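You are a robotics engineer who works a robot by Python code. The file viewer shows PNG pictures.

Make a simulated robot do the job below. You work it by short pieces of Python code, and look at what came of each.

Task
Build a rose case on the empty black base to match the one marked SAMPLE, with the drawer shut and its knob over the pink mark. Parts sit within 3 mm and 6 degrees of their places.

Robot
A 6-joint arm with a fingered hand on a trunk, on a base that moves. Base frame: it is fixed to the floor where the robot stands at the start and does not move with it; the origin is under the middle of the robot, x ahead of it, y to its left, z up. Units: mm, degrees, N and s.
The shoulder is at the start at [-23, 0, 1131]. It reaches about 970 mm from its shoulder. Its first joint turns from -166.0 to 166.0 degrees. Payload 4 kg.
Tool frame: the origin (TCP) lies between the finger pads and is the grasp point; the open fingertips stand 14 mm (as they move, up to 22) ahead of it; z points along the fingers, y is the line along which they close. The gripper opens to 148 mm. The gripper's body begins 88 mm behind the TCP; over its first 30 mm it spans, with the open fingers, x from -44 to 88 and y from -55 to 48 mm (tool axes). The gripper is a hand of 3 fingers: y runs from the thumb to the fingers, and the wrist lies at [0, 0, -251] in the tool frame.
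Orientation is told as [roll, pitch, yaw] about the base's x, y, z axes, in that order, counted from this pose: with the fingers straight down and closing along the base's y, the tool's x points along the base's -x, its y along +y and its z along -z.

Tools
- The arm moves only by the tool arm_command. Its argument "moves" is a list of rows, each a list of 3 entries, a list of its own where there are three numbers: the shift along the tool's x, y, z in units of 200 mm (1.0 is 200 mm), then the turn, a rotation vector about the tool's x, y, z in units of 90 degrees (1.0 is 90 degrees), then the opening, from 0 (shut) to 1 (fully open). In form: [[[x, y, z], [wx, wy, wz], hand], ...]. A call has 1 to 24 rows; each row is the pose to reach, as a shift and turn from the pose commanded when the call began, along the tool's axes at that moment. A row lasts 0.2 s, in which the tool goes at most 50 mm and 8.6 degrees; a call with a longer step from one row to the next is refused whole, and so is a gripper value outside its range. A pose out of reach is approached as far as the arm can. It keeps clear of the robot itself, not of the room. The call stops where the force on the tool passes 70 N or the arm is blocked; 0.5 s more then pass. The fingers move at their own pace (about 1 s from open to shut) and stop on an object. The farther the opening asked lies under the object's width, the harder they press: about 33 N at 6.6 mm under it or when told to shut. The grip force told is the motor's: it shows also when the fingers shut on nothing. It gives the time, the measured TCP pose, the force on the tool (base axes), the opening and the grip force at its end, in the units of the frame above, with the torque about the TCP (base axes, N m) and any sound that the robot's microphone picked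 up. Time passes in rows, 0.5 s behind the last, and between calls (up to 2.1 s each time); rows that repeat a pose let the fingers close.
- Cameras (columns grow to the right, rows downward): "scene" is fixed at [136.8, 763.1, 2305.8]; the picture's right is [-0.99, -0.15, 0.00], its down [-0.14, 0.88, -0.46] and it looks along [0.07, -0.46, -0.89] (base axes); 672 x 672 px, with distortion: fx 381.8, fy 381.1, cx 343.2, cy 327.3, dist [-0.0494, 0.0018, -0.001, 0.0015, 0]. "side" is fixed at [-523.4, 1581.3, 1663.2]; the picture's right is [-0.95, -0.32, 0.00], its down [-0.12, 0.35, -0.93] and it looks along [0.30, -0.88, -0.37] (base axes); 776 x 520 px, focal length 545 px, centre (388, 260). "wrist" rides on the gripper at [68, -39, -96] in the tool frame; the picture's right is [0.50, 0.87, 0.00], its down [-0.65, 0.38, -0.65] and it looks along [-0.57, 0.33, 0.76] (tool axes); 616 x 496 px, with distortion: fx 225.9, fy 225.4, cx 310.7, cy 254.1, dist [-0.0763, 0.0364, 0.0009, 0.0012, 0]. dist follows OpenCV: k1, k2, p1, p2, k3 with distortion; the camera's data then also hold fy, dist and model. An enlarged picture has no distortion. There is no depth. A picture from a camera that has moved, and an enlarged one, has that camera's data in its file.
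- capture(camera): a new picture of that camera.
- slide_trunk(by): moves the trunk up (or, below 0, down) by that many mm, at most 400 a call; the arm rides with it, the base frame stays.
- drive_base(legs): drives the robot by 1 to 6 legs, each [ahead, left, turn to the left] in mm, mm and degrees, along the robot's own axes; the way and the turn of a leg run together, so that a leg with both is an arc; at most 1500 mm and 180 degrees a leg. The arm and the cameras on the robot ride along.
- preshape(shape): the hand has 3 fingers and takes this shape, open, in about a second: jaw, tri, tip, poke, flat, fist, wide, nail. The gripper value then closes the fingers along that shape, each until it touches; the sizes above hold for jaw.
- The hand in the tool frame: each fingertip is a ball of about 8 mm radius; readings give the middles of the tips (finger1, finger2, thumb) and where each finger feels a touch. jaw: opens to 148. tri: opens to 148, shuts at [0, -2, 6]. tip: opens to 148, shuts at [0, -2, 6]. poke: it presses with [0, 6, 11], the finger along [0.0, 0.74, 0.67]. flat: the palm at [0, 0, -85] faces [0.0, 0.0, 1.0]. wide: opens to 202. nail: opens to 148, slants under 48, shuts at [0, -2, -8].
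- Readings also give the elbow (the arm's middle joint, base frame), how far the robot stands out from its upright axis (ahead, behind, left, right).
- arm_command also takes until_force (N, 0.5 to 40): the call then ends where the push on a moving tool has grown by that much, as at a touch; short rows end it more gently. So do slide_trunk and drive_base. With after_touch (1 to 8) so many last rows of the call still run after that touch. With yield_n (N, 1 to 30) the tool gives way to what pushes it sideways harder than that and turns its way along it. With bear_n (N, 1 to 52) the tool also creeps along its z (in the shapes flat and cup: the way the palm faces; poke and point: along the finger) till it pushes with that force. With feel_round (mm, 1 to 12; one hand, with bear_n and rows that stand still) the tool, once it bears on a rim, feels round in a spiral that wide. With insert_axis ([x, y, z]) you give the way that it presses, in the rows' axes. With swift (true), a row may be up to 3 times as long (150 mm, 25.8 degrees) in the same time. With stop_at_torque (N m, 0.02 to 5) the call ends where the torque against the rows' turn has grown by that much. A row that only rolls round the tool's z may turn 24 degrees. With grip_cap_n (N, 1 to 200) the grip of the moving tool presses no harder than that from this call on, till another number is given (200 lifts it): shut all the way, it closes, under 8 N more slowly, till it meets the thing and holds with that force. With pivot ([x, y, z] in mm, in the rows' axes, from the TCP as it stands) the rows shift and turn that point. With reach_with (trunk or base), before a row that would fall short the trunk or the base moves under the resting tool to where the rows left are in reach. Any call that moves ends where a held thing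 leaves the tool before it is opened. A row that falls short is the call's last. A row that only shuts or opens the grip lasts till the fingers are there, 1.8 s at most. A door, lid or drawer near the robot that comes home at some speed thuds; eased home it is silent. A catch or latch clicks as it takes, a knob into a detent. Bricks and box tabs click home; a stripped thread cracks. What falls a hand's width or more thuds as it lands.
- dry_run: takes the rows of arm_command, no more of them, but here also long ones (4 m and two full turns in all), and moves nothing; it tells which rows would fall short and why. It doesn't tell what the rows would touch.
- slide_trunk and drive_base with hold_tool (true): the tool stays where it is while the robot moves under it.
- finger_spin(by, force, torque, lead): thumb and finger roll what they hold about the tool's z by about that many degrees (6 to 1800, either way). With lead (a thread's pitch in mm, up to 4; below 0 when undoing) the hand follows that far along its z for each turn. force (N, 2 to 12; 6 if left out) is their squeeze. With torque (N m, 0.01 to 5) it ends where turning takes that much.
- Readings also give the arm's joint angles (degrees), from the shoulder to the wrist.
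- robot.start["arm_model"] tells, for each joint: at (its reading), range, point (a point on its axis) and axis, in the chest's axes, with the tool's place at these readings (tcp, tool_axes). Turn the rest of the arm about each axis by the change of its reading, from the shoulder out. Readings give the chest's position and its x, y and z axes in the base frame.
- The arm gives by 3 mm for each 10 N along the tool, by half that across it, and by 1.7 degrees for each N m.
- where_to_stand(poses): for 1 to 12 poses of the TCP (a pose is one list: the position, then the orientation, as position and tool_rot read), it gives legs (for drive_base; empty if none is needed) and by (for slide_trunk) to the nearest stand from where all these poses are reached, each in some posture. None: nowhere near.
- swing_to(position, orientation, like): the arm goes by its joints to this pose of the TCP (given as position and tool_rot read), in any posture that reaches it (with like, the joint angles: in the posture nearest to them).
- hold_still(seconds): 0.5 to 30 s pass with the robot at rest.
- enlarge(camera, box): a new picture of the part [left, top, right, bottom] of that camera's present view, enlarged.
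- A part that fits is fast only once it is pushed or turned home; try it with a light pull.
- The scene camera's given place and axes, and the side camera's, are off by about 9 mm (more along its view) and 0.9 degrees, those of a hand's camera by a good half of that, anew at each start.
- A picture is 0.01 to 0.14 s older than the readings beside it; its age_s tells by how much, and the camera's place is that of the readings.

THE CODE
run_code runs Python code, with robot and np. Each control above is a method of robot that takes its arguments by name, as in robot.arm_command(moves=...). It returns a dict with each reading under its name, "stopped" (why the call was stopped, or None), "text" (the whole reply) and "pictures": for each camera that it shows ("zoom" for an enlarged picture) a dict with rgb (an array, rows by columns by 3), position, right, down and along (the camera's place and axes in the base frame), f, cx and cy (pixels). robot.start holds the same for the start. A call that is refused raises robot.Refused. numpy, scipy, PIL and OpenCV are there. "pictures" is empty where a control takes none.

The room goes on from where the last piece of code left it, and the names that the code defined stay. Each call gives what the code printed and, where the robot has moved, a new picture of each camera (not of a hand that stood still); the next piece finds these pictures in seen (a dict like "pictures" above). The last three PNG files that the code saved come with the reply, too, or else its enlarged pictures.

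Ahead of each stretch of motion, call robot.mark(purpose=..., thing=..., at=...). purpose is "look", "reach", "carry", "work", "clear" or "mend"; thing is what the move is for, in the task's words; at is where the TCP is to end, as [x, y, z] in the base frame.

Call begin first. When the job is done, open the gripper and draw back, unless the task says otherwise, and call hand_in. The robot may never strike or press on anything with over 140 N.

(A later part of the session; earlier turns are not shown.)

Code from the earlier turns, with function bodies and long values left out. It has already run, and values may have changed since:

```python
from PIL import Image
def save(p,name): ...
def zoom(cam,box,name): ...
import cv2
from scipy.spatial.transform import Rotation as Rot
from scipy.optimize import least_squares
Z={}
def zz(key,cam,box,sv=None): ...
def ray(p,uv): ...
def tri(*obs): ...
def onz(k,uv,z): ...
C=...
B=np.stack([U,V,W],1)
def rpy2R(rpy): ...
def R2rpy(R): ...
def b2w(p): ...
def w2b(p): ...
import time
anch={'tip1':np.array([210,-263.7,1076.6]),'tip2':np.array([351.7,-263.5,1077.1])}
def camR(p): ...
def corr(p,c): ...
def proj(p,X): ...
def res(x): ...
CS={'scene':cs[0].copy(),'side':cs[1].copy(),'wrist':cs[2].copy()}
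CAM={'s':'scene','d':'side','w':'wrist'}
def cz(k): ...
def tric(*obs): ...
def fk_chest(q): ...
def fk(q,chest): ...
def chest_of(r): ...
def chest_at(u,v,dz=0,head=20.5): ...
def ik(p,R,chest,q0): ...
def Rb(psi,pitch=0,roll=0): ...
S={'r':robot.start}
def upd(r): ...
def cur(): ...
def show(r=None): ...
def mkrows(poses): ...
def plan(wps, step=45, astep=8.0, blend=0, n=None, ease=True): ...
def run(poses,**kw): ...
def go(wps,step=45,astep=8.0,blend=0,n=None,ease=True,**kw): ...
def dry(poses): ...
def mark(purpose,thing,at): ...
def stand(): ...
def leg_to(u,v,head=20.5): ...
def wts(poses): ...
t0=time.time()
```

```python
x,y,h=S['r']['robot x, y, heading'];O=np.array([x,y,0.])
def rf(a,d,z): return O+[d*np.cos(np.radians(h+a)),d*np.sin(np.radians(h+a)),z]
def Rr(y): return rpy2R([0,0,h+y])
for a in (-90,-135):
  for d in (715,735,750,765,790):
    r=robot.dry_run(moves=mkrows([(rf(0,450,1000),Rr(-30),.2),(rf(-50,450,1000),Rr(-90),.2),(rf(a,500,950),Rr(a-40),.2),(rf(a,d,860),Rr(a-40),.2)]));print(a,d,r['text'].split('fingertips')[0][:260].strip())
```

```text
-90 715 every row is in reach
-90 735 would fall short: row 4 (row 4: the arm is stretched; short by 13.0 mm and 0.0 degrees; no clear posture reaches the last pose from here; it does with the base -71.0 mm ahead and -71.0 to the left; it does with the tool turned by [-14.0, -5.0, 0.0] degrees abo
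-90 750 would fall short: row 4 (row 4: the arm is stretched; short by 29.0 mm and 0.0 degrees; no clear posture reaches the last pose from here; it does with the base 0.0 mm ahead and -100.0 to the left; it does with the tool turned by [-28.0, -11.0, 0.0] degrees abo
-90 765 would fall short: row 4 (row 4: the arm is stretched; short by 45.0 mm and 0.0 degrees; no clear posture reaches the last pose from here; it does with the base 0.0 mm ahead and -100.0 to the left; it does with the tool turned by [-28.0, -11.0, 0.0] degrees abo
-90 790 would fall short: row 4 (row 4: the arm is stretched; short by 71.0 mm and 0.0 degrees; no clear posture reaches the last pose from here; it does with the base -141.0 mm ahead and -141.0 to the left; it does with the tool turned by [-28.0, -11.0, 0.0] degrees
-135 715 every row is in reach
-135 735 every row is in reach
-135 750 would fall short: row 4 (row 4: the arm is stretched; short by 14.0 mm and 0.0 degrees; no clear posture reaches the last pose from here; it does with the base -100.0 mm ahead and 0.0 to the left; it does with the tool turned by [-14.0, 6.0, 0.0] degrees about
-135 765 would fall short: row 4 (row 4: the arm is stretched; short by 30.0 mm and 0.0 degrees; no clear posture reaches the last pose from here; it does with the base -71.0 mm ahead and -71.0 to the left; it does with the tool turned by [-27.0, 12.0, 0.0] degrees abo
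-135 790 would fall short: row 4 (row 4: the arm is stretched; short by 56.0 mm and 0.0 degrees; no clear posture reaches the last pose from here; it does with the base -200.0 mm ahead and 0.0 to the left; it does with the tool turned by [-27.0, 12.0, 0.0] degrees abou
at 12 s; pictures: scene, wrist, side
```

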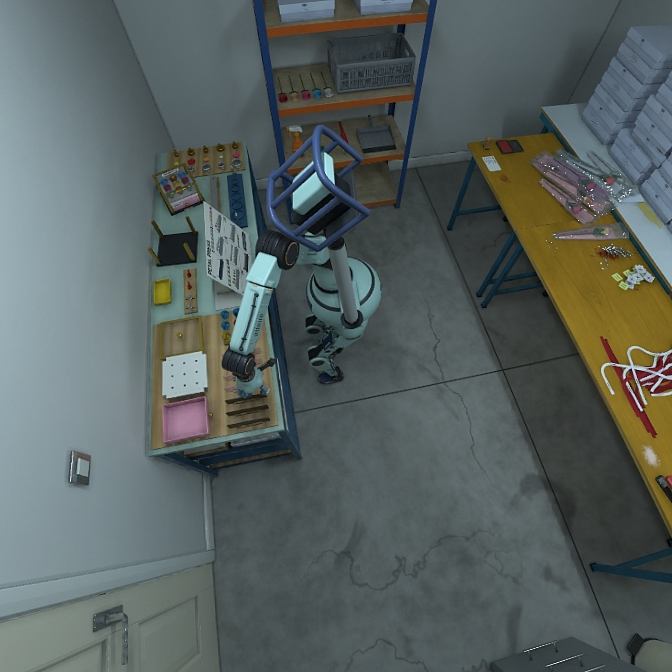

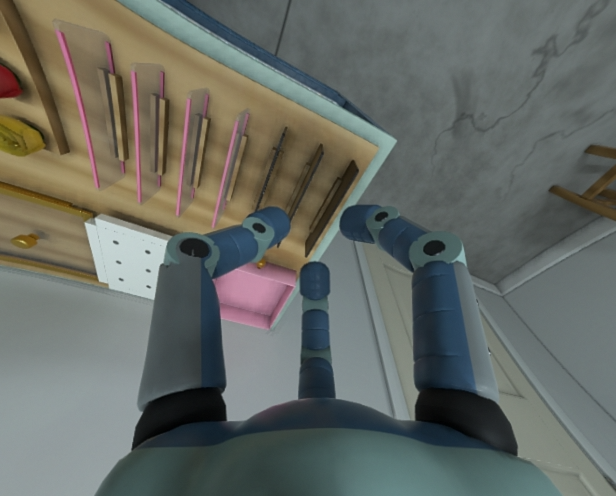

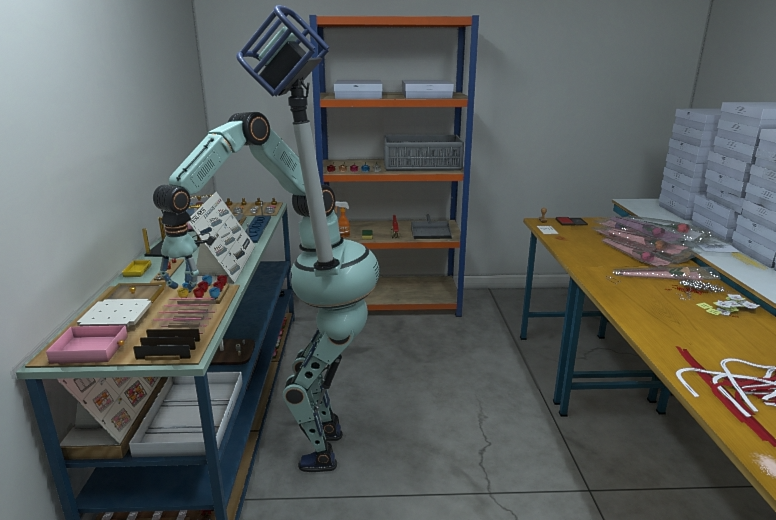

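```python
np.set_printoptions(precision=3)
def cam_in_tool(r,p):
    R=rpy2R(r['tool_rot']);return R.T@(p['position']-np.array(r['position'])),R.T@camR(p)
print(*cam_in_tool(robot.start,robot.start['pictures']['wrist']))
c=robot.capture(camera='wrist');print([k for k in c]);print(*cam_in_tool(S['r'],c['pictures']['wrist']))
np.set_printoptions(precision=1)
Kw=np.array([[225.9,0,310.7],[0,225.4,254.1],[0,0,1]]);Dw=np.array([-0.0763,0.0364,0.0009,0.0012,0])
def projraw(p,X):
    d=(np.atleast_2d(X)-p['position'])@camR(p)
    K=np.array([[p['f'],0,p['cx']],[0,p.get('fy',p['f']),p['cy']],[0,0,1]])
    uv=cv2.projectPoints(d.reshape(-1,1,3),np.zeros(3),np.zeros(3),K,np.array(p.get('dist',np.zeros(5)),float))[0].reshape(-1,2)
    uv[d[:,2]<=0]=np.nan;return uv
RD={}
def look(key,pb,w=100,cam='wrist',sv=None):
    c=robot.capture(camera=cam)['pictures'][cam];H,Wd=c['rgb'].shape[:2]
    uv=projraw(corr(c,CS[cam]),b2w(pb))[0];h=w*H/Wd
    l=float(np.clip(uv[0]-w/2,0,Wd-w));t=float(np.clip(uv[1]-h/2,0,H-h))
    RD[key]=S['r']
    return zz(key,cam,[int(l),int(t),int(l+w),int(t+h)],sv)
look('w1_pl',[913,-8,821],110,sv='z1.png')
look('w1_bl',[673,215,815],170,sv='z2.png')
look('w1_cl',[673,20,825],240,sv='z3.png')
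```

```text
[ 67.1  -39.97 -97.43] [[ 0.501 -0.655 -0.565]
 [ 0.865  0.378  0.329]
 [-0.002 -0.654  0.757]]
['stopped', 'text', 'taken', 'pictures']
[ 67.28  -37.602 -97.1  ] [[ 0.5   -0.654 -0.567]
 [ 0.866  0.378  0.327]
 [ 0.001 -0.654  0.756]]
at 12 s; pictures: z1.png, z2.png, z3.png
```

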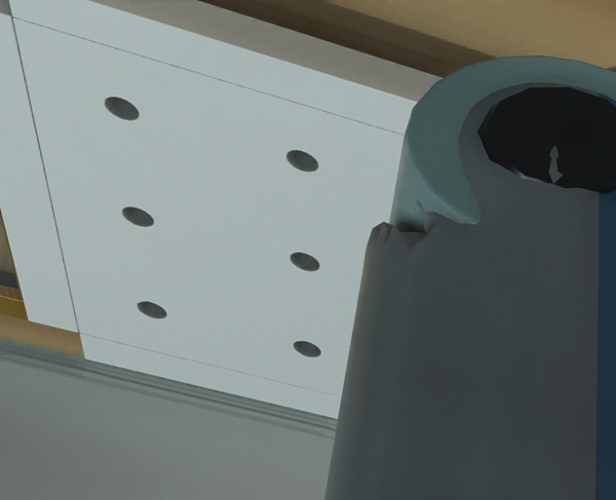

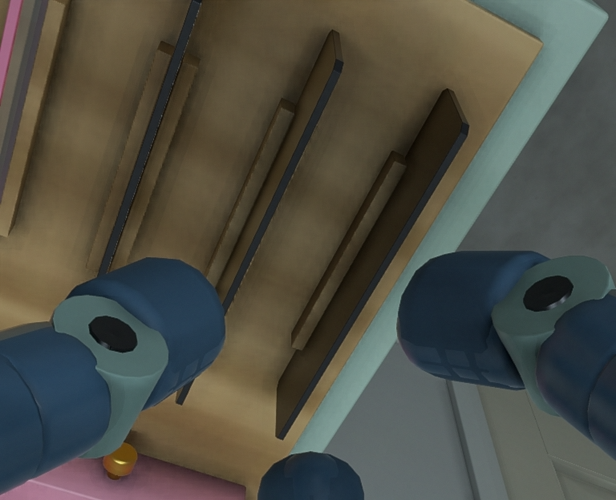

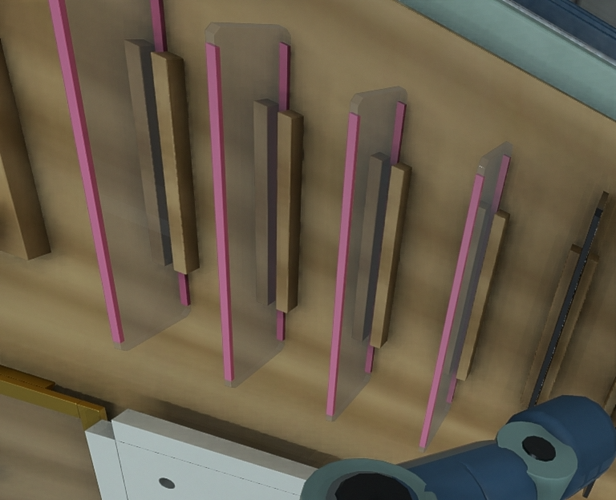

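```python
HD=152.5
mark('reach','black panel',[603,178,1010])
lg=leg_to(271,-255,HD);print(lg)
r=upd(robot.drive_base(legs=[lg],hold_tool=True));show();print(stand(),r['stands out'],w2b(r['chest position']),r['chest axes'])
def shoulder():
    cp,cR=chest_of(S['r']);return w2b(cp+cR@[30,0,0])
print(shoulder())
```

```text
[8.431390314619549, 15.275364322766938, 136.8]
t 31.0 stop None | bench [ 603.9  179.1 1011.2] rpy [-0.1, 0.2, -4.8] | F [ 0.8 -0.4  1. ] T [0.0, 0.01, -0.01] | grip 33.9 0.1 | q [78.9, 32.4, 0.0, 89.6, 8.5, 57.0, -36.8]
    {'stops so far': 1}
(array([ 272.7, -251.5]), 152.6) [260.0, 274.0, 340.0, 601.0] [ 307.8 -291.6 1136.7] [[-0.88, 0.4579, -0.1263], [-0.4616, -0.8871, 0.0], [-0.112, 0.0582, 0.992]]
[ 287.8 -269.5 1132.9]
at 31 s; pictures: scene, wrist, side
```

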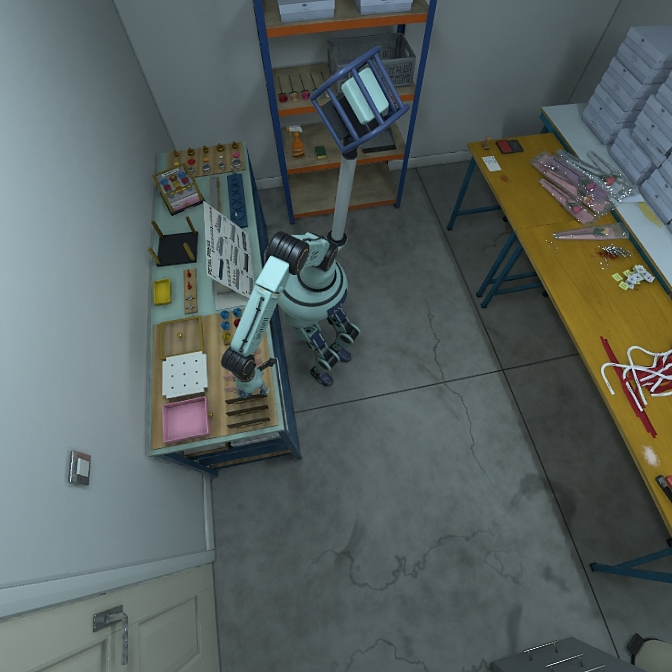

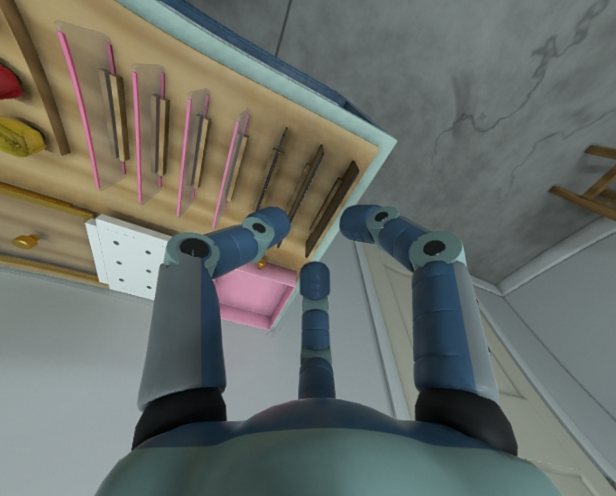

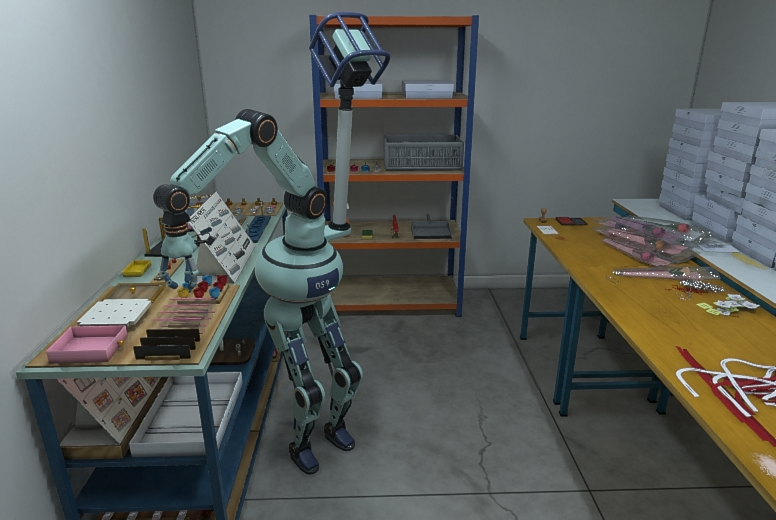

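```python
look('w2_pl',[913,-8,821],110);look('w2_bl',[673,215,815],170);look('w2_cl',[673,20,825],240)
S['cmd']=None
def meas():
    r=S['r']; return np.array(r['position'],float),rpy2R(r['tool_rot'])
def cur(): return S['cmd'] if S['cmd'] is not None else meas()
def run(poses,**kw):
    while poses:
        part,poses=poses[:24],poses[24:]
        r=upd(robot.arm_command(moves=mkrows(part),**kw));S['g']=part[-1][2]
        S['cmd']=(part[-1][0].copy(),part[-1][1].copy())
        if r['stopped'] or any(k in kw for k in('yield_n','bear_n','feel_round')):
            S['cmd']=None
            if r['stopped']: break
    show(r)
    if S['cmd'] is not None: print('   meas-cmd',w2b(meas()[0]-S['cmd'][0]),np.round(np.degrees(B.T@Rot.from_matrix(meas()[1]@S['cmd'][1].T).as_rotvec()),2).tolist())
    return r
S['cmd']=(b2w([603.3,178.7,1010.7]),Rb(-4.75,0.1,-0.05))
mark('reach','black panel',[673,245,858])
go([([673,245,900],Rb(0),34),([673,245,858],Rb(0),34)],blend=35)
look('w3_a',[593,242,815],110,sv='z1.png');look('w3_b',[753,242,815],110,sv='z2.png');look('w3_pl',[913,-8,821],110,sv='z3.png')
```

```text
t 32.6 stop None | bench [673.4 246.2 858.6] rpy [0.0, 0.1, -0.1] | F [ 0.1 -0.4  0.1] T [-0.01, 0.0, 0.02] | grip 33.9 0.0 | q [78.6, 58.9, 0.0, 66.1, 8.9, 53.9, -41.7]
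    {"joints allow a turn about the tool's z of": [210.0, -130.0], 'stops so far': 1}
   meas-cmd [0.4 1.2 0.6] [0.0, 0.1, -0.1]
at 33 s; pictures: scene, wrist, side, z1.png, z2.png, z3.png
```

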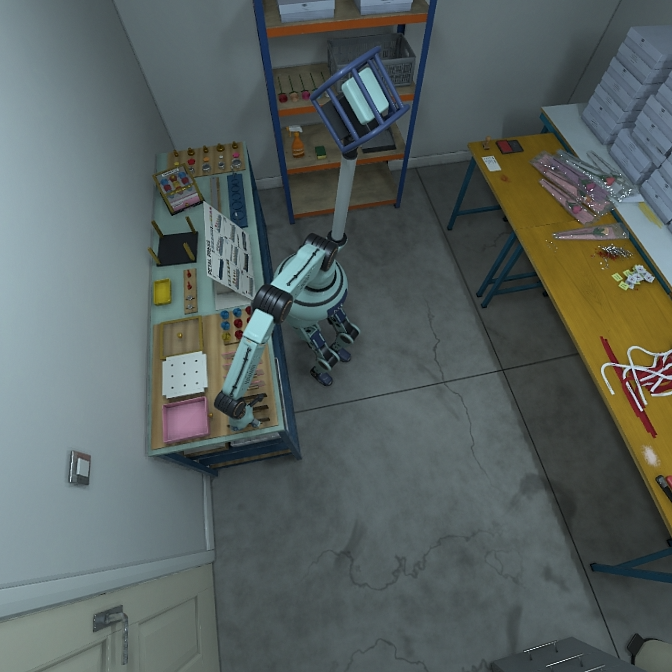

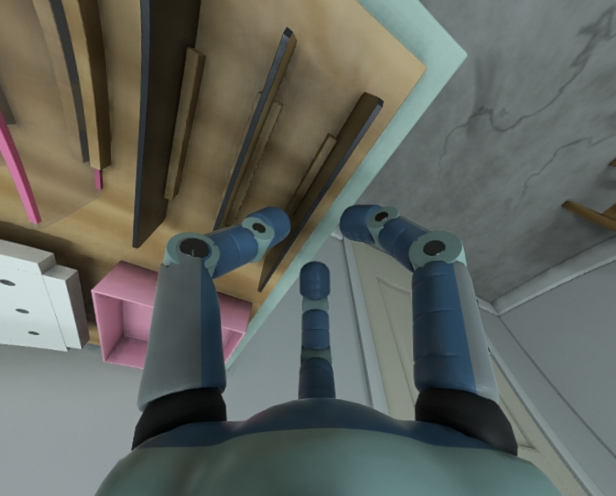

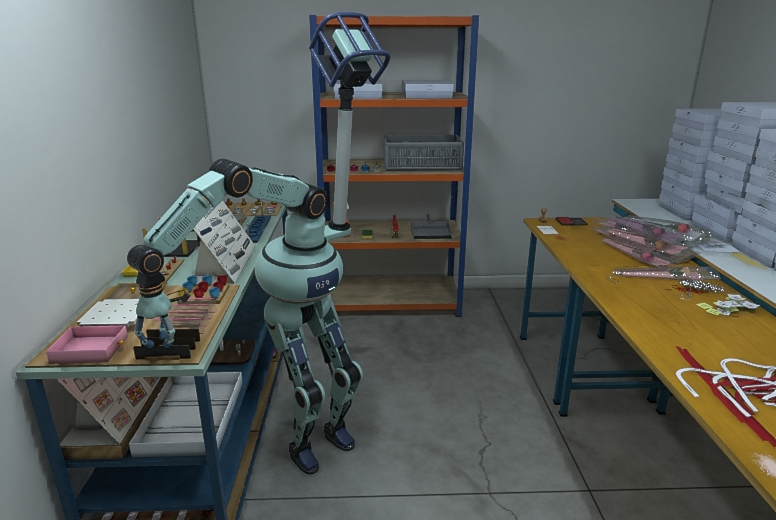

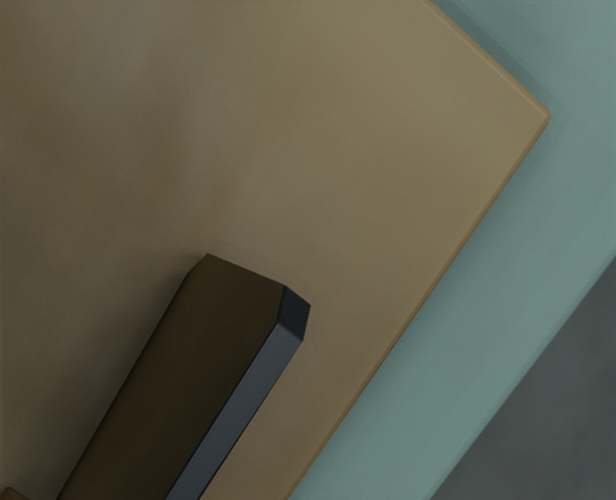

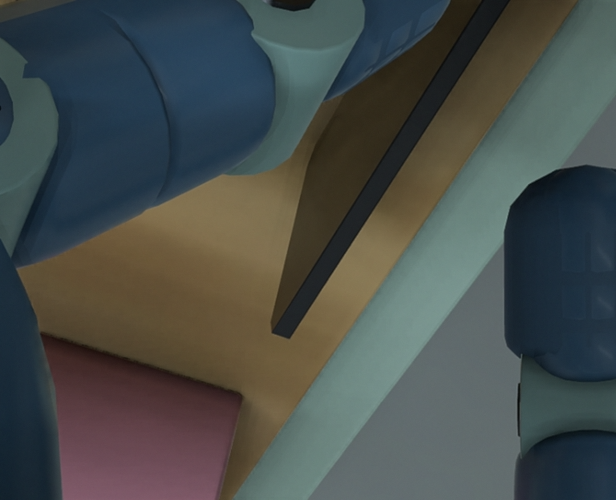

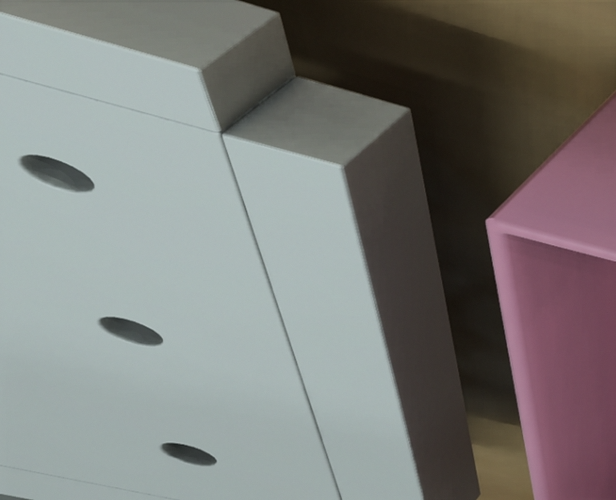

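```python
for k in ('w0_a','w0_b','w0_c'): RD[k]=robot.start
def holec(k,uv,r=30):
    g=np.asarray(Z[k]['rgb']).astype(float).mean(2);u,v=int(uv[0]),int(uv[1])
    a=g[max(0,v-r):v+r+1,max(0,u-r):u+r+1];o=np.array([max(0,u-r),max(0,v-r)])
    bg=np.percentile(a,85);dk=g[v-1:v+2,u-1:u+2].mean()
    m=(a<bg-0.3*(bg-dk)).astype(np.uint8);n,lab=cv2.connectedComponents(m);l=lab[v-o[1],u-o[0]]
    ys,xs=np.nonzero(lab==l);return (float(xs.mean()+o[0]),float(ys.mean()+o[1]))
OB={k:list(v) for k,v in C.items() if not k.startswith('h_')}
OB['dr_fr']=OB['dr_fr'][:2];OB['cl1_l']=OB['cl1_l'][:2]
for k in ('blk_l','blk_r','samp_lid_nl','samp_lid_fl'): OB.pop(k)
def add(n,k,uv): OB.setdefault(n,[]).append((k,uv))
# holes H{i}{j}: i along u, j along v
HH={'s_plate':{(2,0):(196,228),(1,0):(330,203),(0,0):(462,179),(2,1):(196,349),(1,1):(332,324),(0,1):(466,298),(2,2):(196,474),(1,2):(333,448),(0,2):(470,422)},
'd_draw':{(2,0):(397,171),(1,0):(470,170),(0,0):(543,169),(2,1):(364,204),(1,1):(439,203),(0,1):(514,202),(2,2):(330,239),(1,2):(407,237),(0,2):(483,236)},
'w0_a':{(0,0):(255,335),(0,1):(308,339),(0,2):(359,343),(1,0):(238,358),(1,1):(289,362),(1,2):(338,366),(2,0):(221,380),(2,1):(271,383),(2,2):(319,386)},
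'w1_pl':{(0,0):(122,108),(0,1):(302,160),(1,0):(138,216),(1,1):(305,261),(2,0):(152,310),(2,1):(307,349)},
'w3_pl':{(0,2):(57,173),(1,2):(131,331),(2,2):(189,454)}}
for k,d in HH.items():
    for ij,uv in d.items():
        c=holec(k,uv,45 if k=='w3_pl' else 22 if k in('w1_pl','s_plate') else 11);add('H%d%d'%ij,k,c)
        if np.linalg.norm(np.array(c)-uv)>2.5: print(k,ij,uv,c)
add('b3n','w3_a',(289.5,331.5));add('b3n','w1_bl',(465,131));add('b3n','s_black',(569,414));
add('b3f','w3_b',(281,335));add('b3f','w1_bl',(281,437));add('b3f','s_black',(119,506))
add('board_nr','w3_a',(550,117));add('board_nr','w1_bl',(543,42))
add('cl1_l','w1_cl',(118,343));add('cl4_l','w1_cl',(423,447));add('cl4_r','w1_cl',(479,176))
for n,a,b in [('cl2_l',(94,281),(229,381)),('cl2_r',(499,205),(213,44)),('cl3_l',(103,406),(330,416)),('cl3_r',(513,328),(354,114))]:
    add(n,'s_clear',a);add(n,'w1_cl',b)
add('dr_fr','w3_pl',(487,222))
GZ=[['base_nl','base_nr'],['post_nl','post_nr','post_fl'],['dr_nl','dr_nr','dr_fr','dr_fl'],['H%d%d'%(i,j) for i in range(3) for j in range(3)],['cl%d_%s'%(i,s) for i in (1,2,3,4) for s in 'lr'],['board_fr','board_nr'],['card_top_n','card_top_f'],['lid_fl','lid_fr'],['b3n','b3f']]
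def orth(R):
    u_,s_,vt=np.linalg.svd(R);return u_@vt
def stop_of(k): return k.split('_')[0]
def nominal_mount():
    ks={stop_of(k):k for k in RD};m=[cam_in_tool(RD[k],Z[k]) for k in ks.values()]
    return np.mean([a for a,b in m],0),orth(np.mean([b for a,b in m],0))
EST={'X':{},'pose':{},'M':np.zeros(6)}
def readpose(k,Mn):
    r=RD[k];p1,R1=np.array(r['position']),rpy2R(r['tool_rot'])
    R2=orth(camR(Z[k]))@Mn[1].T;R=orth(R1+R2);p2=Z[k]['position']-R@Mn[0]
    return 0.6*p1+0.4*p2,R
def wcam(k,pose,Mn,m):
    p,R=pose;q=dict(Z[k]);q['position']=p+R@(Mn[0]+m[:3]);q['right'],q['down'],q['along']=(R@Mn[1]@Rot.from_rotvec(np.radians(m[3:])).as_matrix()).T;return q
def dpose(pose,d): return pose[0]+d[:3],Rot.from_rotvec(np.radians(d[3:])).as_matrix()@pose[1]
def cz(k):
    if k[0]!='w': return corr(Z[k],CS[CAM[k[0]]])
    Mn=EST['Mn'];return wcam(k,EST['pose'].get(stop_of(k)) or readpose(k,Mn),Mn,EST['M'])
EXTRA=[]
def BA(verbose=()):
    Mn=EST['Mn']=EST.get('Mn') or nominal_mount()
    names=[n for n in OB if len(OB[n])>=2];keys=sorted({k for n in names for k,uv in OB[n]})
    stops={stop_of(k):k for k in keys if k[0]=='w'};sl=list(stops);rp={s:readpose(k,Mn) for s,k in stops.items()}
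    by={k:([names.index(n) for n in names for kk,uv in OB[n] if kk==k],np.array([uv for n in names for kk,uv in OB[n] if kk==k],float)) for k in keys}
    n0=18+6*len(sl)
    def unpack(x):
        D=x[18:n0].reshape(-1,6);po={s:dpose(rp[s],D[i]) for i,s in enumerate(sl)}
        cams={k:(wcam(k,po[stop_of(k)],Mn,x[12:18]) if k[0]=='w' else corr(Z[k],x[:6] if k[0]=='s' else x[6:12])) for k in keys}
        return D,po,cams,x[n0:].reshape(-1,3)
    def f(x):
        D,po,cams,XX=unpack(x);r=[]
        for k,(ii,uv) in by.items(): r.append(((proj(cams[k],XX[ii])-uv)/(2.5 if 'hand' in k else 1.2)).ravel())
        X=dict(zip(names,XX))
        for n,a in anch.items(): r.append((X[n]-a)/1.5)
        r+=[x[0:3]/[6,6,10],x[3:6]/.55,x[6:9]/[6,6,10],x[9:12]/.55,x[12:15]/3.3,x[15:18]/.33,(D/[.6,.6,.6,.07,.07,.07]).ravel()]
        for g in GZ:
            zs=np.array([X[n][2] for n in g if n in X]);r.append((zs-zs.mean())/0.2)
        for e in EXTRA: r.append(np.atleast_1d(e(X)))
        return np.concatenate(r)
    x0=np.concatenate([CS['scene'],CS['side'],EST['M'],np.zeros(6*len(sl))]+[EST['X'][n] if n in EST['X'] else tric(*OB[n])[0] for n in names])
    s=least_squares(f,x0,loss='soft_l1',max_nfev=30);x=s.x;D,po,cams,XX=unpack(x)
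    CS['scene'],CS['side'],EST['M']=x[:6].copy(),x[6:12].copy(),x[12:18].copy();EST['pose']=po;EST['X']=dict(zip(names,XX))
    cov=np.linalg.inv(s.jac.T@s.jac);sd=np.sqrt(np.diag(cov))
    print('cost',round(s.cost,1),'M',np.round(x[12:18],2).tolist(),'sd',np.round(sd[12:18],2).tolist())
    for i,st_ in enumerate(sl):
        if verbose=='all' or i>=len(sl)-3: print(st_,w2b(po[st_][0]),np.round(R2rpy(B.T@po[st_][1]),2).tolist(),'d',np.round(D[i],2).tolist())
    for n in names:
        e=[np.round(proj(cams[k],EST['X'][n])[0]-uv,1).tolist() for k,uv in OB[n]]
        if verbose=='all' or any(n.startswith(v) for v in verbose) or np.abs(e).max()>5: print(n,w2b(EST['X'][n]),e)
def look(key,pb,w=100,cam='wrist',sv=None):
    c=robot.capture(camera=cam)['pictures'][cam];H,Wd=c['rgb'].shape[:2]
    RD[key]=S['r'];Z[key]=c
    if cam!='wrist': RD.pop(key)
    uv=projraw(cz(key),b2w(pb))[0];h=w*H/Wd
    l=float(np.clip(uv[0]-w/2,0,Wd-w));t=float(np.clip(uv[1]-h/2,0,H-h))
    return zz(key,cam,[int(l),int(t),int(l+w),int(t+h)],sv)
BA('all');print(EST['Mn'][0])
```

```text
cost 587.5 M [3.87, 0.8, -1.47, 0.11, -0.34, 0.08] sd [2.47, 2.52, 2.42, 0.15, 0.17, 0.15]
w0 [ 157.6 -384.1 1083.2] [0.02, -0.04, -20.38] d [1.01, 0.41, 0.17, 0.1, -0.09, 0.09]
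w1 [ 602.1  179.2 1010.5] [0.01, 0.06, -4.82] d [-0.81, 0.21, 0.16, 0.02, 0.09, -0.1]
w3 [671.6 245.7 858.4] [-0.11, 0.07, -0.08] d [-1.77, -1.31, -0.03, -0.12, -0.07, 0.02]
base_nl [1053.6 -624.3  788.4] [[-0.5, -0.7], [0.7, 1.7]]
base_nr [ 857.3 -610.3  788.4] [[-1.1, -0.5], [2.1, 1.4]]
post_nl [1040.5 -634.9  903.6] [[0.3, -1.3], [-0.7, 1.7]]
post_nr [ 873.2 -623.3  903.6] [[0.7, -2.1], [-1.8, 1.4]]
post_fl [1028.4 -805.4  903.6] [[-1.0, -0.6], [1.4, 1.3]]
dr_nl [998.  259.3 829.2] [[-0.1, -0.5], [-0.1, 0.3]]
dr_nr [829.6 256.2 829. ] [[-0.2, -0.6], [-0.5, -2.2]]
dr_fr [832.3 109.9 829.5] [[-1.3, 0.5], [0.0, -0.8], [0.6, -2.1]]
dr_fl [999.7 113.5 829.2] [[1.2, 0.9], [-0.5, -0.4], [-2.4, -0.6]]
dr_nrb [830.2 255.8 786.6] [[-0.3, -0.6], [0.4, 2.2]]
dr_nlb [1000.6  258.   786.7] [[0.2, -1.2], [-0.8, 2.4]]
lidknob [ 933.8 -197.9  819.6] [[0.2, -1.2], [-0.7, 1.8]]
lid_fl [1025.8 -290.5  797.1] [[0.5, -2.5], [-1.9, 0.9]]
lid_fr [ 841.8 -289.5  797.1] [[-0.7, -0.2], [2.9, 2.2]]
cl4_l [747.5  95.7 845.3] [[-0.3, 0.1], [0.3, -5.7], [-0.3, 0.5]]
cl4_r [599.8  94.8 842.8] [[-4.7, -0.5], [-1.6, -2.5], [0.9, -3.3]]
cl1_l [747.5 -52.  845.7] [[-0.2, 3.5], [-1.2, -4.5], [-2.2, -0.6]]
cl1_r [598.1 -54.8 842.8] [[-0.0, -0.5], [0.0, -2.5], [0.8, 1.5]]
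board_fr [ 563.  -289.5  785.7] [[-0.3, 1.0], [2.1, 0.3], [-2.1, 0.1]]
board_nr [566.8 267.9 785.7] [[-4.0, 0.8], [-4.9, -0.8], [-0.7, 5.9], [1.6, 0.1]]
rblock_nr [ 599.4 -123.6  797.4] [[-0.3, -0.7], [0.4, 1.6]]
card_top_n [ 737.8 -311.7 1043.3] [[1.0, -1.1], [-0.4, 2.8]]
card_top_f [ 738.1 -735.1 1043.2] [[0.7, -2.2], [-0.8, -1.2]]
card_bot_n [ 586.3 -314.7  785.3] [[1.5, -1.9], [-1.0, 0.5]]
samp_knob [  921.3 -1062.9   936.6] [[0.1, 5.0], [-1.1, -3.6], [-0.1, -0.3]]
samp_dknob [ 887.2 -966.   821.1] [[0.3, 2.5], [-0.1, 0.9]]
samp_mark_l [ 911.4 -962.6  798.1] [[0.3, -0.6], [1.4, 0.4]]
samp_mark_r [ 864.6 -978.   798.8] [[0.3, -0.6], [1.3, 0.4]]
tip1 [ 103.6 -318.9 1077.4] [[-0.6, -3.9], [-0.0, 1.1]]
tip2 [ 239.8 -369.1 1076.7] [[1.7, -4.7], [0.0, 0.6]]
H20 [962.6 -54.3 824.7] [[0.0, 1.3], [0.6, -0.7], [-0.5, -0.2], [0.0, -0.2]]
H10 [912.7 -54.1 824.7] [[-0.1, 1.9], [0.4, -0.6], [-0.1, -0.1], [-0.1, -0.5]]
H00 [863.  -53.9 824.7] [[-0.3, 2.5], [0.1, -0.5], [0.2, 0.3], [-0.2, -0.8]]
H21 [962.6  -4.7 824.7] [[0.1, 0.6], [0.7, -0.8], [-0.7, -0.3], [0.1, 0.1]]
H11 [912.7  -4.6 824.7] [[0.1, 0.9], [0.5, -0.7], [-0.6, 0.2], [0.0, -0.1]]
H01 [862.9  -4.4 824.7] [[-0.2, 1.2], [0.4, -0.7], [-0.4, 0.6], [-0.0, -0.5]]
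H22 [962.7  45.4 824.7] [[0.0, 1.2], [0.8, -0.8], [-0.4, 0.2], [-0.5, -0.2]]
H12 [912.7  45.6 824.6] [[0.5, 1.8], [0.7, -0.4], [-0.1, 0.3], [-0.4, 0.4]]
H02 [862.7  45.9 824.5] [[0.8, 2.6], [0.7, -0.1], [0.4, 0.5], [-0.1, 0.7]]
b3n [596.5 242.6 833.2] [[0.4, -3.0], [-0.3, 0.9], [-4.9, -2.0]]
b3f [751.4 243.3 833.3] [[-0.0, 1.4], [1.4, 0.1], [-1.3, -1.3]]
cl2_l [744.5   1.4 855.3] [[1.1, 0.7], [-4.0, 6.9]]
cl2_r [595.1   8.6 862.9] [[1.6, 10.1], [0.3, 0.8]]
cl3_l [744.3  50.6 855.3] [[1.1, 0.0], [-0.4, 7.3]]
cl3_r [589.3  65.6 892.7] [[5.4, -2.8], [1.9, 8.6]]
[ 67.3 -38.7 -96.7]
at 33 s; pictures: none, as the robot has not moved
```

```python
def BA(verbose=(),robust=True):
    Mn=EST['Mn']
    names=[n for n in OB if len(OB[n])>=2];keys=sorted({k for n in names for k,uv in OB[n]})
    stops={stop_of(k):k for k in keys if k[0]=='w'};sl=sorted(stops,key=lambda s:int(s[1:]));rp={s:readpose(k,Mn) for s,k in stops.items()}
    by={k:([names.index(n) for n in names for kk,uv in OB[n] if kk==k],np.array([uv for n in names for kk,uv in OB[n] if kk==k],float)) for k in keys}
    n0=18+6*len(sl);wt={k:np.ones(by[k][1].shape) for k in keys}
    def unpack(x):
        D=x[18:n0].reshape(-1,6);po={s:dpose(rp[s],D[i]) for i,s in enumerate(sl)}
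        cams={k:(wcam(k,po[stop_of(k)],Mn,x[12:18]) if k[0]=='w' else corr(Z[k],x[:6] if k[0]=='s' else x[6:12])) for k in keys}
        return D,po,cams,x[n0:].reshape(-1,3)
    def f(x):
        D,po,cams,XX=unpack(x);r=[]
        for k,(ii,uv) in by.items(): r.append((wt[k]*(proj(cams[k],XX[ii])-uv)/(2.5 if 'hand' in k else 1.2)).ravel())
        X=dict(zip(names,XX))
        for n,a in anch.items(): r.append((X[n]-a)/1.5)
        r+=[x[0:3]/[6,6,10],x[3:6]/.55,x[6:9]/[6,6,10],x[9:12]/.55,x[12:15]/3.3,x[15:18]/.33,(D/[.6,.6,.6,.07,.07,.07]).ravel()]
        for g in GZ:
            zs=np.array([X[n][2] for n in g if n in X]);r.append((zs-zs.mean())/0.2)
        for e in EXTRA: r.append(np.atleast_1d(e(X)))
        return np.concatenate(r)
    x=np.concatenate([CS['scene'],CS['side'],EST['M'],np.zeros(6*len(sl))]+[EST['X'][n] if n in EST['X'] else tric(*OB[n])[0] for n in names])
    for it in range(6):
        r0=f(x);J=np.stack([(f(x+1e-3*e)-r0)/1e-3 for e in np.eye(len(x))],1)
        x=x-np.linalg.solve(J.T@J+1e-6*np.eye(len(x)),J.T@r0)
        if it>=1 and robust:
            D,po,cams,XX=unpack(x)
            for k,(ii,uv) in by.items(): wt[k]=1/np.sqrt(1+((proj(cams[k],XX[ii])-uv)/2.5)**2)
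    D,po,cams,XX=unpack(x)
    CS['scene'],CS['side'],EST['M']=x[:6].copy(),x[6:12].copy(),x[12:18].copy();EST['pose']=po;EST['X']=dict(zip(names,XX))
    sd=np.sqrt(np.diag(np.linalg.inv(J.T@J)))
    print('cost',round((f(x)**2).sum()/2,1),'M',np.round(x[12:18],2).tolist(),'sd',np.round(sd[12:18],2).tolist())
    for i,st_ in enumerate(sl):
        if verbose=='all' or i>=len(sl)-3: print(st_,w2b(po[st_][0]),np.round(R2rpy(B.T@po[st_][1]),2).tolist(),'d',np.round(D[i],2).tolist())
    for j,n in enumerate(names):
        e=[np.round(proj(cams[k],EST['X'][n])[0]-uv,1).tolist() for k,uv in OB[n]]
        if verbose=='all' or any(n.startswith(v) for v in verbose) or np.abs(e).max()>5: print(n,w2b(EST['X'][n]),'sd',sd[n0+3*j:n0+3*j+3],e)
t0=time.time();BA('all');print(time.time()-t0)
```

```text
cost 38.1 M [3.55, -3.78, -1.28, 0.13, -0.42, 0.45] sd [1.48, 1.93, 1.82, 0.09, 0.09, 0.09]
w0 [ 156.6 -384.4 1083.1] [-0.08, 0.05, -20.53] d [0.19, -0.21, 0.06, -0.01, -0.0, -0.07]
w1 [ 602.7  179.1 1010.9] [-0.0, -0.03, -4.73] d [-0.17, 0.33, 0.57, 0.03, 0.01, -0.02]
w3 [673.5 246.1 857.8] [0.0, 0.11, -0.04] d [-0.12, -0.34, -0.59, -0.03, -0.01, 0.06]
base_nl [1056.  -633.   787.3] sd [3.3 3.  2.5] [[-0.0, 0.0], [0.0, -0.1]]
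base_nr [ 858.8 -617.6  787.3] sd [2.7 2.8 2.5] [[-0.7, 0.3], [1.3, -0.0]]
post_nl [1042.5 -643.5  902.9] sd [3.1 2.9 2.4] [[0.5, -0.3], [-1.0, 0.1]]
post_nr [ 874.4 -630.2  902.9] sd [2.6 2.8 2.4] [[0.8, -0.4], [-2.2, 0.3]]
post_fl [1029.6 -814.7  902.9] sd [3.2 3.2 2.4] [[-0.6, 0.4], [1.3, -0.2]]
dr_nl [1004.3  253.4  826.2] sd [2.5 2.3 2.1] [[0.2, -0.2], [-0.4, 0.4]]
dr_nr [834.8 251.4 826.1] sd [2.1 2.2 2.1] [[0.4, 0.2], [-0.6, -2.0]]
dr_fr [837.  103.6 826.2] sd [2.1 2.1 2. ] [[-0.7, -0.6], [0.4, -0.6], [0.4, -0.3]]
dr_fl [1005.8  106.4  826.1] sd [2.5 2.3 2.1] [[0.6, 0.1], [-0.9, -0.7], [-0.5, 0.2]]
dr_nrb [835.1 251.3 785.5] sd [2.2 2.2 2.3] [[0.0, -0.0], [-0.0, 0.0]]
dr_nlb [1006.1  252.9  785.7] sd [2.6 2.4 2.5] [[0.6, -0.3], [-1.3, -0.1]]
lidknob [ 937.1 -204.   818.8] sd [2.6 2.4 2.5] [[0.5, -0.3], [-1.2, 0.0]]
lid_fl [1029.3 -296.9  796.3] sd [2.9 2.5 2.4] [[0.7, -0.2], [-3.0, -0.6]]
lid_fr [ 844.6 -295.7  796.3] sd [2.4 2.3 2.4] [[-0.7, 0.2], [2.3, 0.5]]
cl4_l [752.8  89.  838.4] sd [2.  2.  1.9] [[-0.2, 0.9], [0.3, -0.7], [-0.6, -0.6]]
cl4_r [602.3  89.8 838.4] sd [1.7 1.9 1.9] [[-0.8, -0.7], [0.5, -0.2], [1.2, -0.2]]
cl1_l [752.3 -61.5 838.4] sd [2.  2.  1.9] [[-0.3, 0.6], [-0.3, -0.5], [-0.3, -0.9]]
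cl1_r [601.3 -60.6 838.3] sd [1.7 1.9 1.9] [[-0.1, -0.2], [-0.1, -0.4], [0.5, -0.0]]
board_fr [ 564.9 -295.6  782.8] sd [1.8 2.  1.9] [[0.0, 0.5], [1.8, 0.5], [-0.9, 2.5]]
board_nr [568.1 264.8 782.8] sd [1.7 1.9 1.9] [[-0.6, 0.8], [-0.7, -0.3], [-0.3, -0.2], [1.4, -0.1]]
rblock_nr [ 601.9 -127.6  796.7] sd [1.8 2.  2.2] [[0.2, -0.1], [-0.4, 0.1]]
card_top_n [ 739.7 -317.3 1043.2] sd [2.3 2.6 2. ] [[0.6, -1.0], [-0.4, 1.0]]
card_top_f [ 737.1 -738.  1043.1] sd [2.7 3.2 2. ] [[1.4, 0.1], [-0.7, -1.1]]
card_bot_n [ 588.8 -317.2  784.8] sd [2.8 3.4 3.6] [[1.1, -0.5], [-2.2, 0.2]]
samp_knob [  923.7 -1083.1   929.6] sd [3.1 3.2 2.5] [[-0.3, 2.7], [0.1, -0.6], [-0.7, -0.0]]
samp_dknob [ 890.4 -985.3  812. ] sd [3.2 3.1 2.6] [[-0.0, 1.3], [-0.8, 0.3]]
samp_mark_l [ 915.1 -982.1  788.5] sd [3.3 3.1 2.7] [[0.0, -1.3], [0.8, -0.3]]
samp_mark_r [ 867.7 -997.4  789.2] sd [3.2 3.2 2.7] [[0.0, -1.5], [0.8, -0.3]]
tip1 [ 103.5 -319.8 1076.8] sd [1.1 1.3 1.2] [[-0.3, -2.8], [-1.0, 1.7]]
tip2 [ 239.1 -369.4 1076.8] sd [1.2 1.3 1.2] [[4.2, -1.6], [0.8, 0.4]]
H20 [968.2 -63.  820.3] sd [2.5 2.2 2. ] [[-0.3, -0.3], [0.5, 0.2], [-0.1, -0.1], [0.3, -0.0]]
H10 [917.9 -62.7 820.3] sd [2.3 2.2 2. ] [[-0.2, -0.0], [0.6, 0.3], [-0.1, -0.2], [0.0, 0.2]]
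H00 [867.7 -62.3 820.3] sd [2.2 2.1 2. ] [[-0.0, 0.1], [0.6, 0.4], [0.0, -0.1], [-0.2, 0.3]]
H21 [968.5 -12.8 820.3] sd [2.4 2.2 2. ] [[-0.3, -0.2], [0.4, 0.4], [-0.0, -0.3], [0.2, -0.0]]
H11 [918.2 -12.5 820.3] sd [2.3 2.2 2. ] [[-0.1, -0.2], [0.4, 0.4], [-0.1, -0.0], [0.1, 0.2]]
H01 [867.9 -12.2 820.3] sd [2.2 2.1 2. ] [[-0.0, -0.2], [0.6, 0.4], [-0.1, 0.0], [0.1, 0.4]]
H22 [968.8  37.4 820.4] sd [2.4 2.2 2. ] [[-0.6, -0.1], [0.5, 0.2], [0.1, -0.0], [0.1, -0.4]]
H12 [918.4  37.7 820.3] sd [2.3 2.2 2. ] [[-0.1, -0.1], [0.6, 0.5], [0.0, -0.1], [-0.0, 0.3]]
H02 [868.   38.  820.2] sd [2.2 2.1 2. ] [[0.4, 0.0], [0.9, 0.6], [0.2, -0.1], [-0.2, 0.8]]
b3n [598.7 239.6 829.9] sd [1.7 1.9 2. ] [[0.1, -0.1], [-0.8, 2.3], [1.2, -0.2]]
b3f [756.  239.1 829.9] sd [1.9 2.1 2. ] [[-0.1, -0.4], [-0.1, 1.0], [0.1, 0.3]]
cl2_l [752.3 -11.2 838.4] sd [2.  2.  1.9] [[-0.4, 0.3], [-0.0, -1.0]]
cl2_r [601.5 -10.  838.4] sd [1.7 1.9 1.9] [[0.2, 1.1], [-0.9, 0.0]]
cl3_l [752.4  39.  838.4] sd [2.  2.  1.9] [[-0.5, 0.2], [0.1, -1.5]]
cl3_r [601.9  39.7 838.4] sd [1.7 1.9 1.9] [[-0.1, -0.0], [0.1, -0.1]]
4.635651588439941
at 33 s; pictures: none, as the robot has not moved
```

```python
from PIL import ImageDraw
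def toolcam(k,m=None):
    return wcam(k,(np.zeros(3),np.eye(3)),EST['Mn'],EST['M'] if m is None else m)
RD['w3_t']=S['r'];p=zz('w3_t','wrist',[240,190,390,310])
def overlay(k,curves,name,cam=None,sc=2,gain=1.0):
    cam=cam or cz(k);a=np.asarray(Z[k]['rgb']).astype(float)
    if gain!=1: a=255*(a/255)**(1/gain)
    im=Image.fromarray(a.astype(np.uint8)).resize((a.shape[1]*sc,a.shape[0]*sc),Image.BICUBIC);d=ImageDraw.Draw(im)
    for i,c in enumerate(curves):
        c=np.atleast_2d(c)
        if ((c-cam['position'])@cam['along']).min()<5: continue
        uv=(proj(cam,c)+0.5)*sc-0.5
        if len(uv)==1: d.ellipse([uv[0,0]-2,uv[0,1]-2,uv[0,0]+2,uv[0,1]+2],outline=(255,0,0))
        else: d.line([tuple(q) for q in uv],fill=(255,60,60),width=1)
    im.save(name)
def circ(c,r,n=(0,0,1)):
    n=np.array(n,float)/np.linalg.norm(n);a=np.cross(n,[.3,.5,.1]);a/=np.linalg.norm(a);b=np.cross(n,a);t=np.linspace(0,2*np.pi,49)
    return np.array(c)+r*(np.outer(np.cos(t),a)+np.outer(np.sin(t),b))
tc=toolcam('w3_t');print(S['r']['fingertips'],tc['position'])
cv=[]
for a in (30,150,-90):
    c=np.array([25*np.cos(np.radians(a)),25*np.sin(np.radians(a)),6]);cv+=[circ(c,8,c-tc['position']),[c,c-[0,0,20]]]
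overlay('w3_t',cv,'z1.png',tc,gain=1.5)
```

```text
[[21.9, 13.4, 5.9], [-21.8, 12.8, 5.6], [-0.4, -25.2, 5.4]] [ 70.9 -42.5 -98. ]
at 33 s; pictures: z1.png
```

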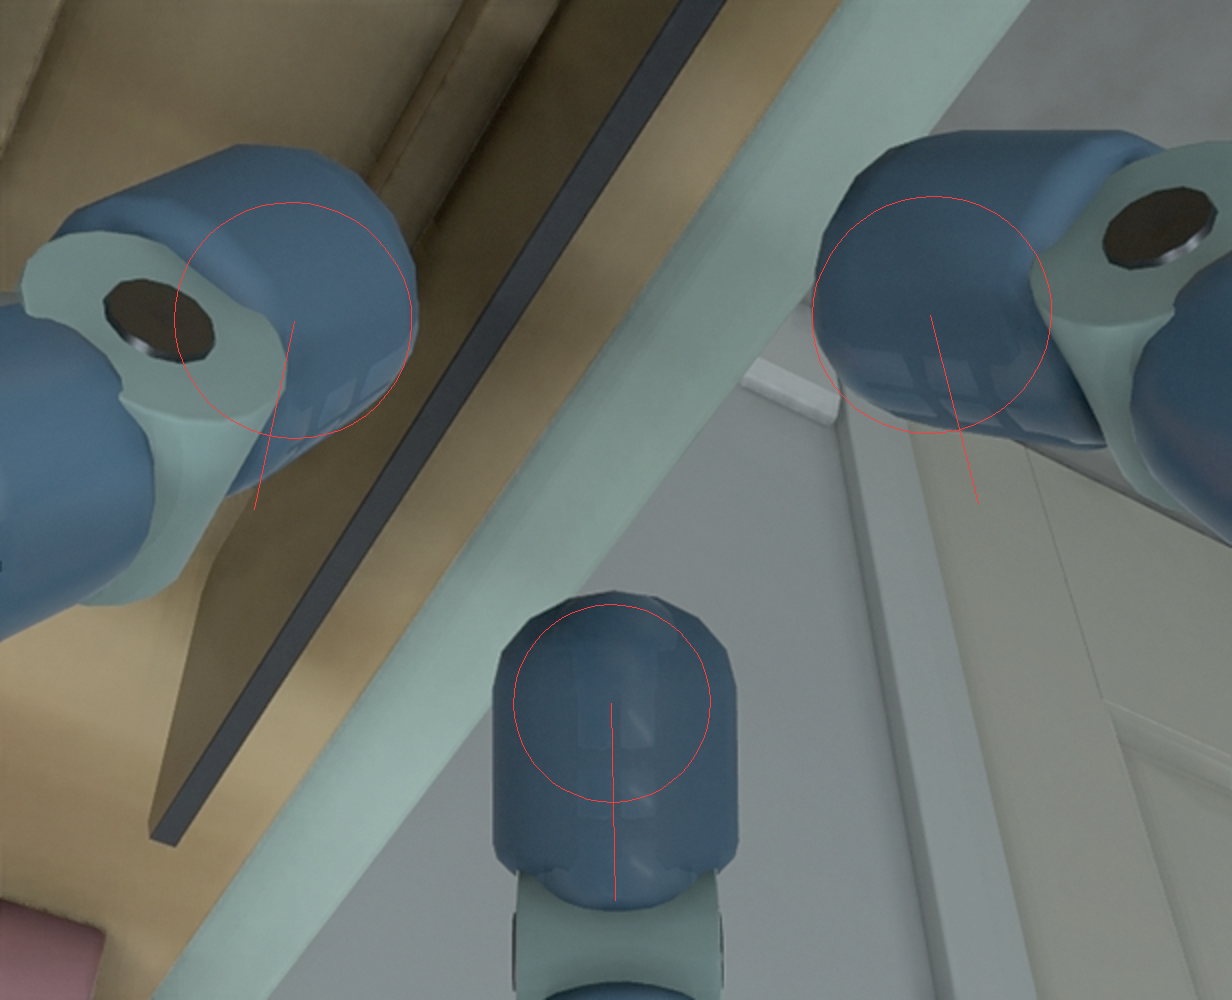

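```python
look('d_h3',[673,245,890],70,'side','z1.png');look('s_h3',[673,245,880],60,'scene','z2.png')
RD['w3_f']=S['r'];p=zz('w3_f','wrist',[130,170,500,470],'z3.png')
```

```text
at 33 s; pictures: z1.png, z2.png, z3.png
```

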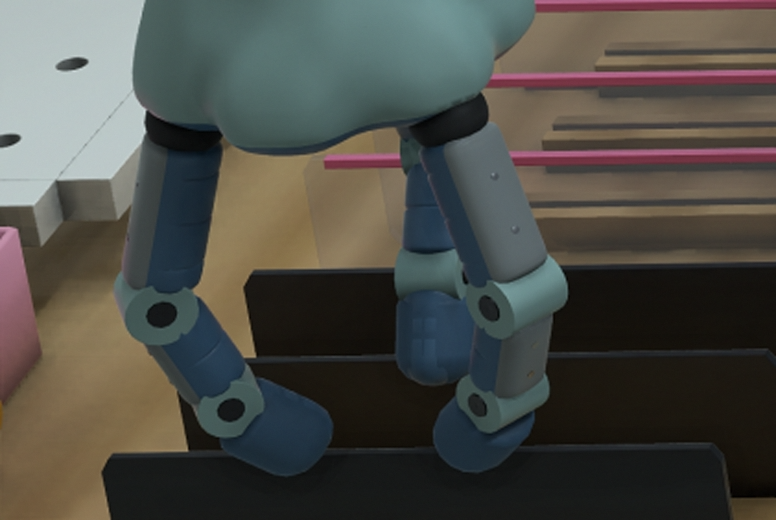

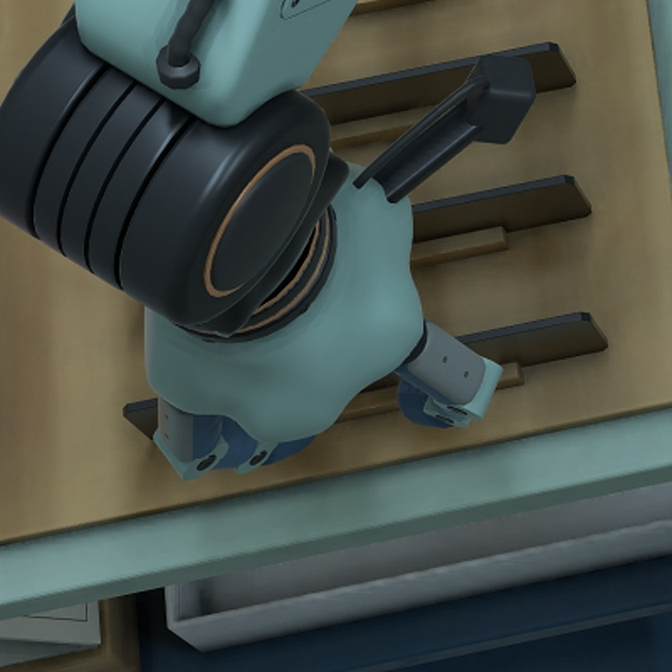

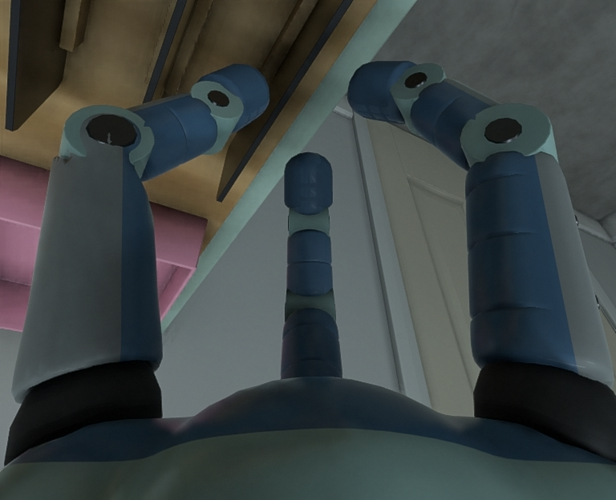

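```python
def onplane(cam,uv,n,d):
    o,dd=ray(cam,uv);n=np.array(n,float);return o+dd*(d-o@n)/(dd@n)
tc=toolcam('w3_f')
for nm,uv,n in [('thPIP',(111,129),(1,0,0)),('thDIP',(218,98),(1,0,0)),('f1PIP',(503,131),(.5,-.866,0)),('f1DIP',(415,78),(.5,-.866,0))]:
    x=onplane(tc,uv,n,9);print(nm,x,np.sqrt(x[0]**2+x[1]**2-81))
po=EST['pose']['w3'];sc=dict(cz('d_h3'));sc['position']=po[1].T@(sc['position']-po[0])
for a in('right','down','along'): sc[a]=po[1].T@sc[a]
for nm,uv,d in [('PIP',(162,314),9),('DIP',(231,409),9),('base',(184,128),0),('tip',(290,435),0)]:
    x=onplane(sc,uv,(.5,.866,0),d);print(nm,x,np.sqrt(x[0]**2+x[1]**2-d*d))
# open hand from the start picture
c0=robot.start['pictures']['wrist'];Z['w0_full']=c0;RD['w0_full']=robot.start;tc0=toolcam('w0_full')
def und(uv):
    q=cv2.undistortPoints(np.array([[uv]],float),Kw,Dw)[0,0];return (310.7+225.9*q[0],254.1+225.9*q[1])
for nm,uv,n in [('thPIP',(150,245),(1,0,0)),('thDIP',(160,188),(1,0,0)),('f1PIP',(487,244),(.5,-.866,0)),('f1DIP',(471,185),(.5,-.866,0))]:
    x=onplane(tc0,und(uv),n,9);print(nm,x,np.sqrt(x[0]**2+x[1]**2-81))
```

```text
thPIP [  9.  -54.1 -38.2] 54.077070135480874
thDIP [  9.  -34.8 -12.4] 34.79942354850949
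f1PIP [ 49.7  18.3 -38.8] 52.2184858024875
f1DIP [39.7 12.5 -7.5] 40.66950555740135
PIP [-43.4  35.5 -38.1] 55.3298380291261
DIP [-33.3  29.6  -6.5] 43.65912056926599
base [-35.8  20.7 -83.8] 41.355203389005865
tip [-26.1  15.1  10. ] 30.16268592367549
thPIP [  9.  -65.5 -44.1] 65.54214195490101
thDIP [  9.  -77.  -14.3] 77.00637802417435
f1PIP [ 61.3  25.  -45.1] 65.62925912422654
f1DIP [ 70.9  30.6 -14.2] 76.71827016594429
at 33 s; pictures: none, as the robot has not moved
```

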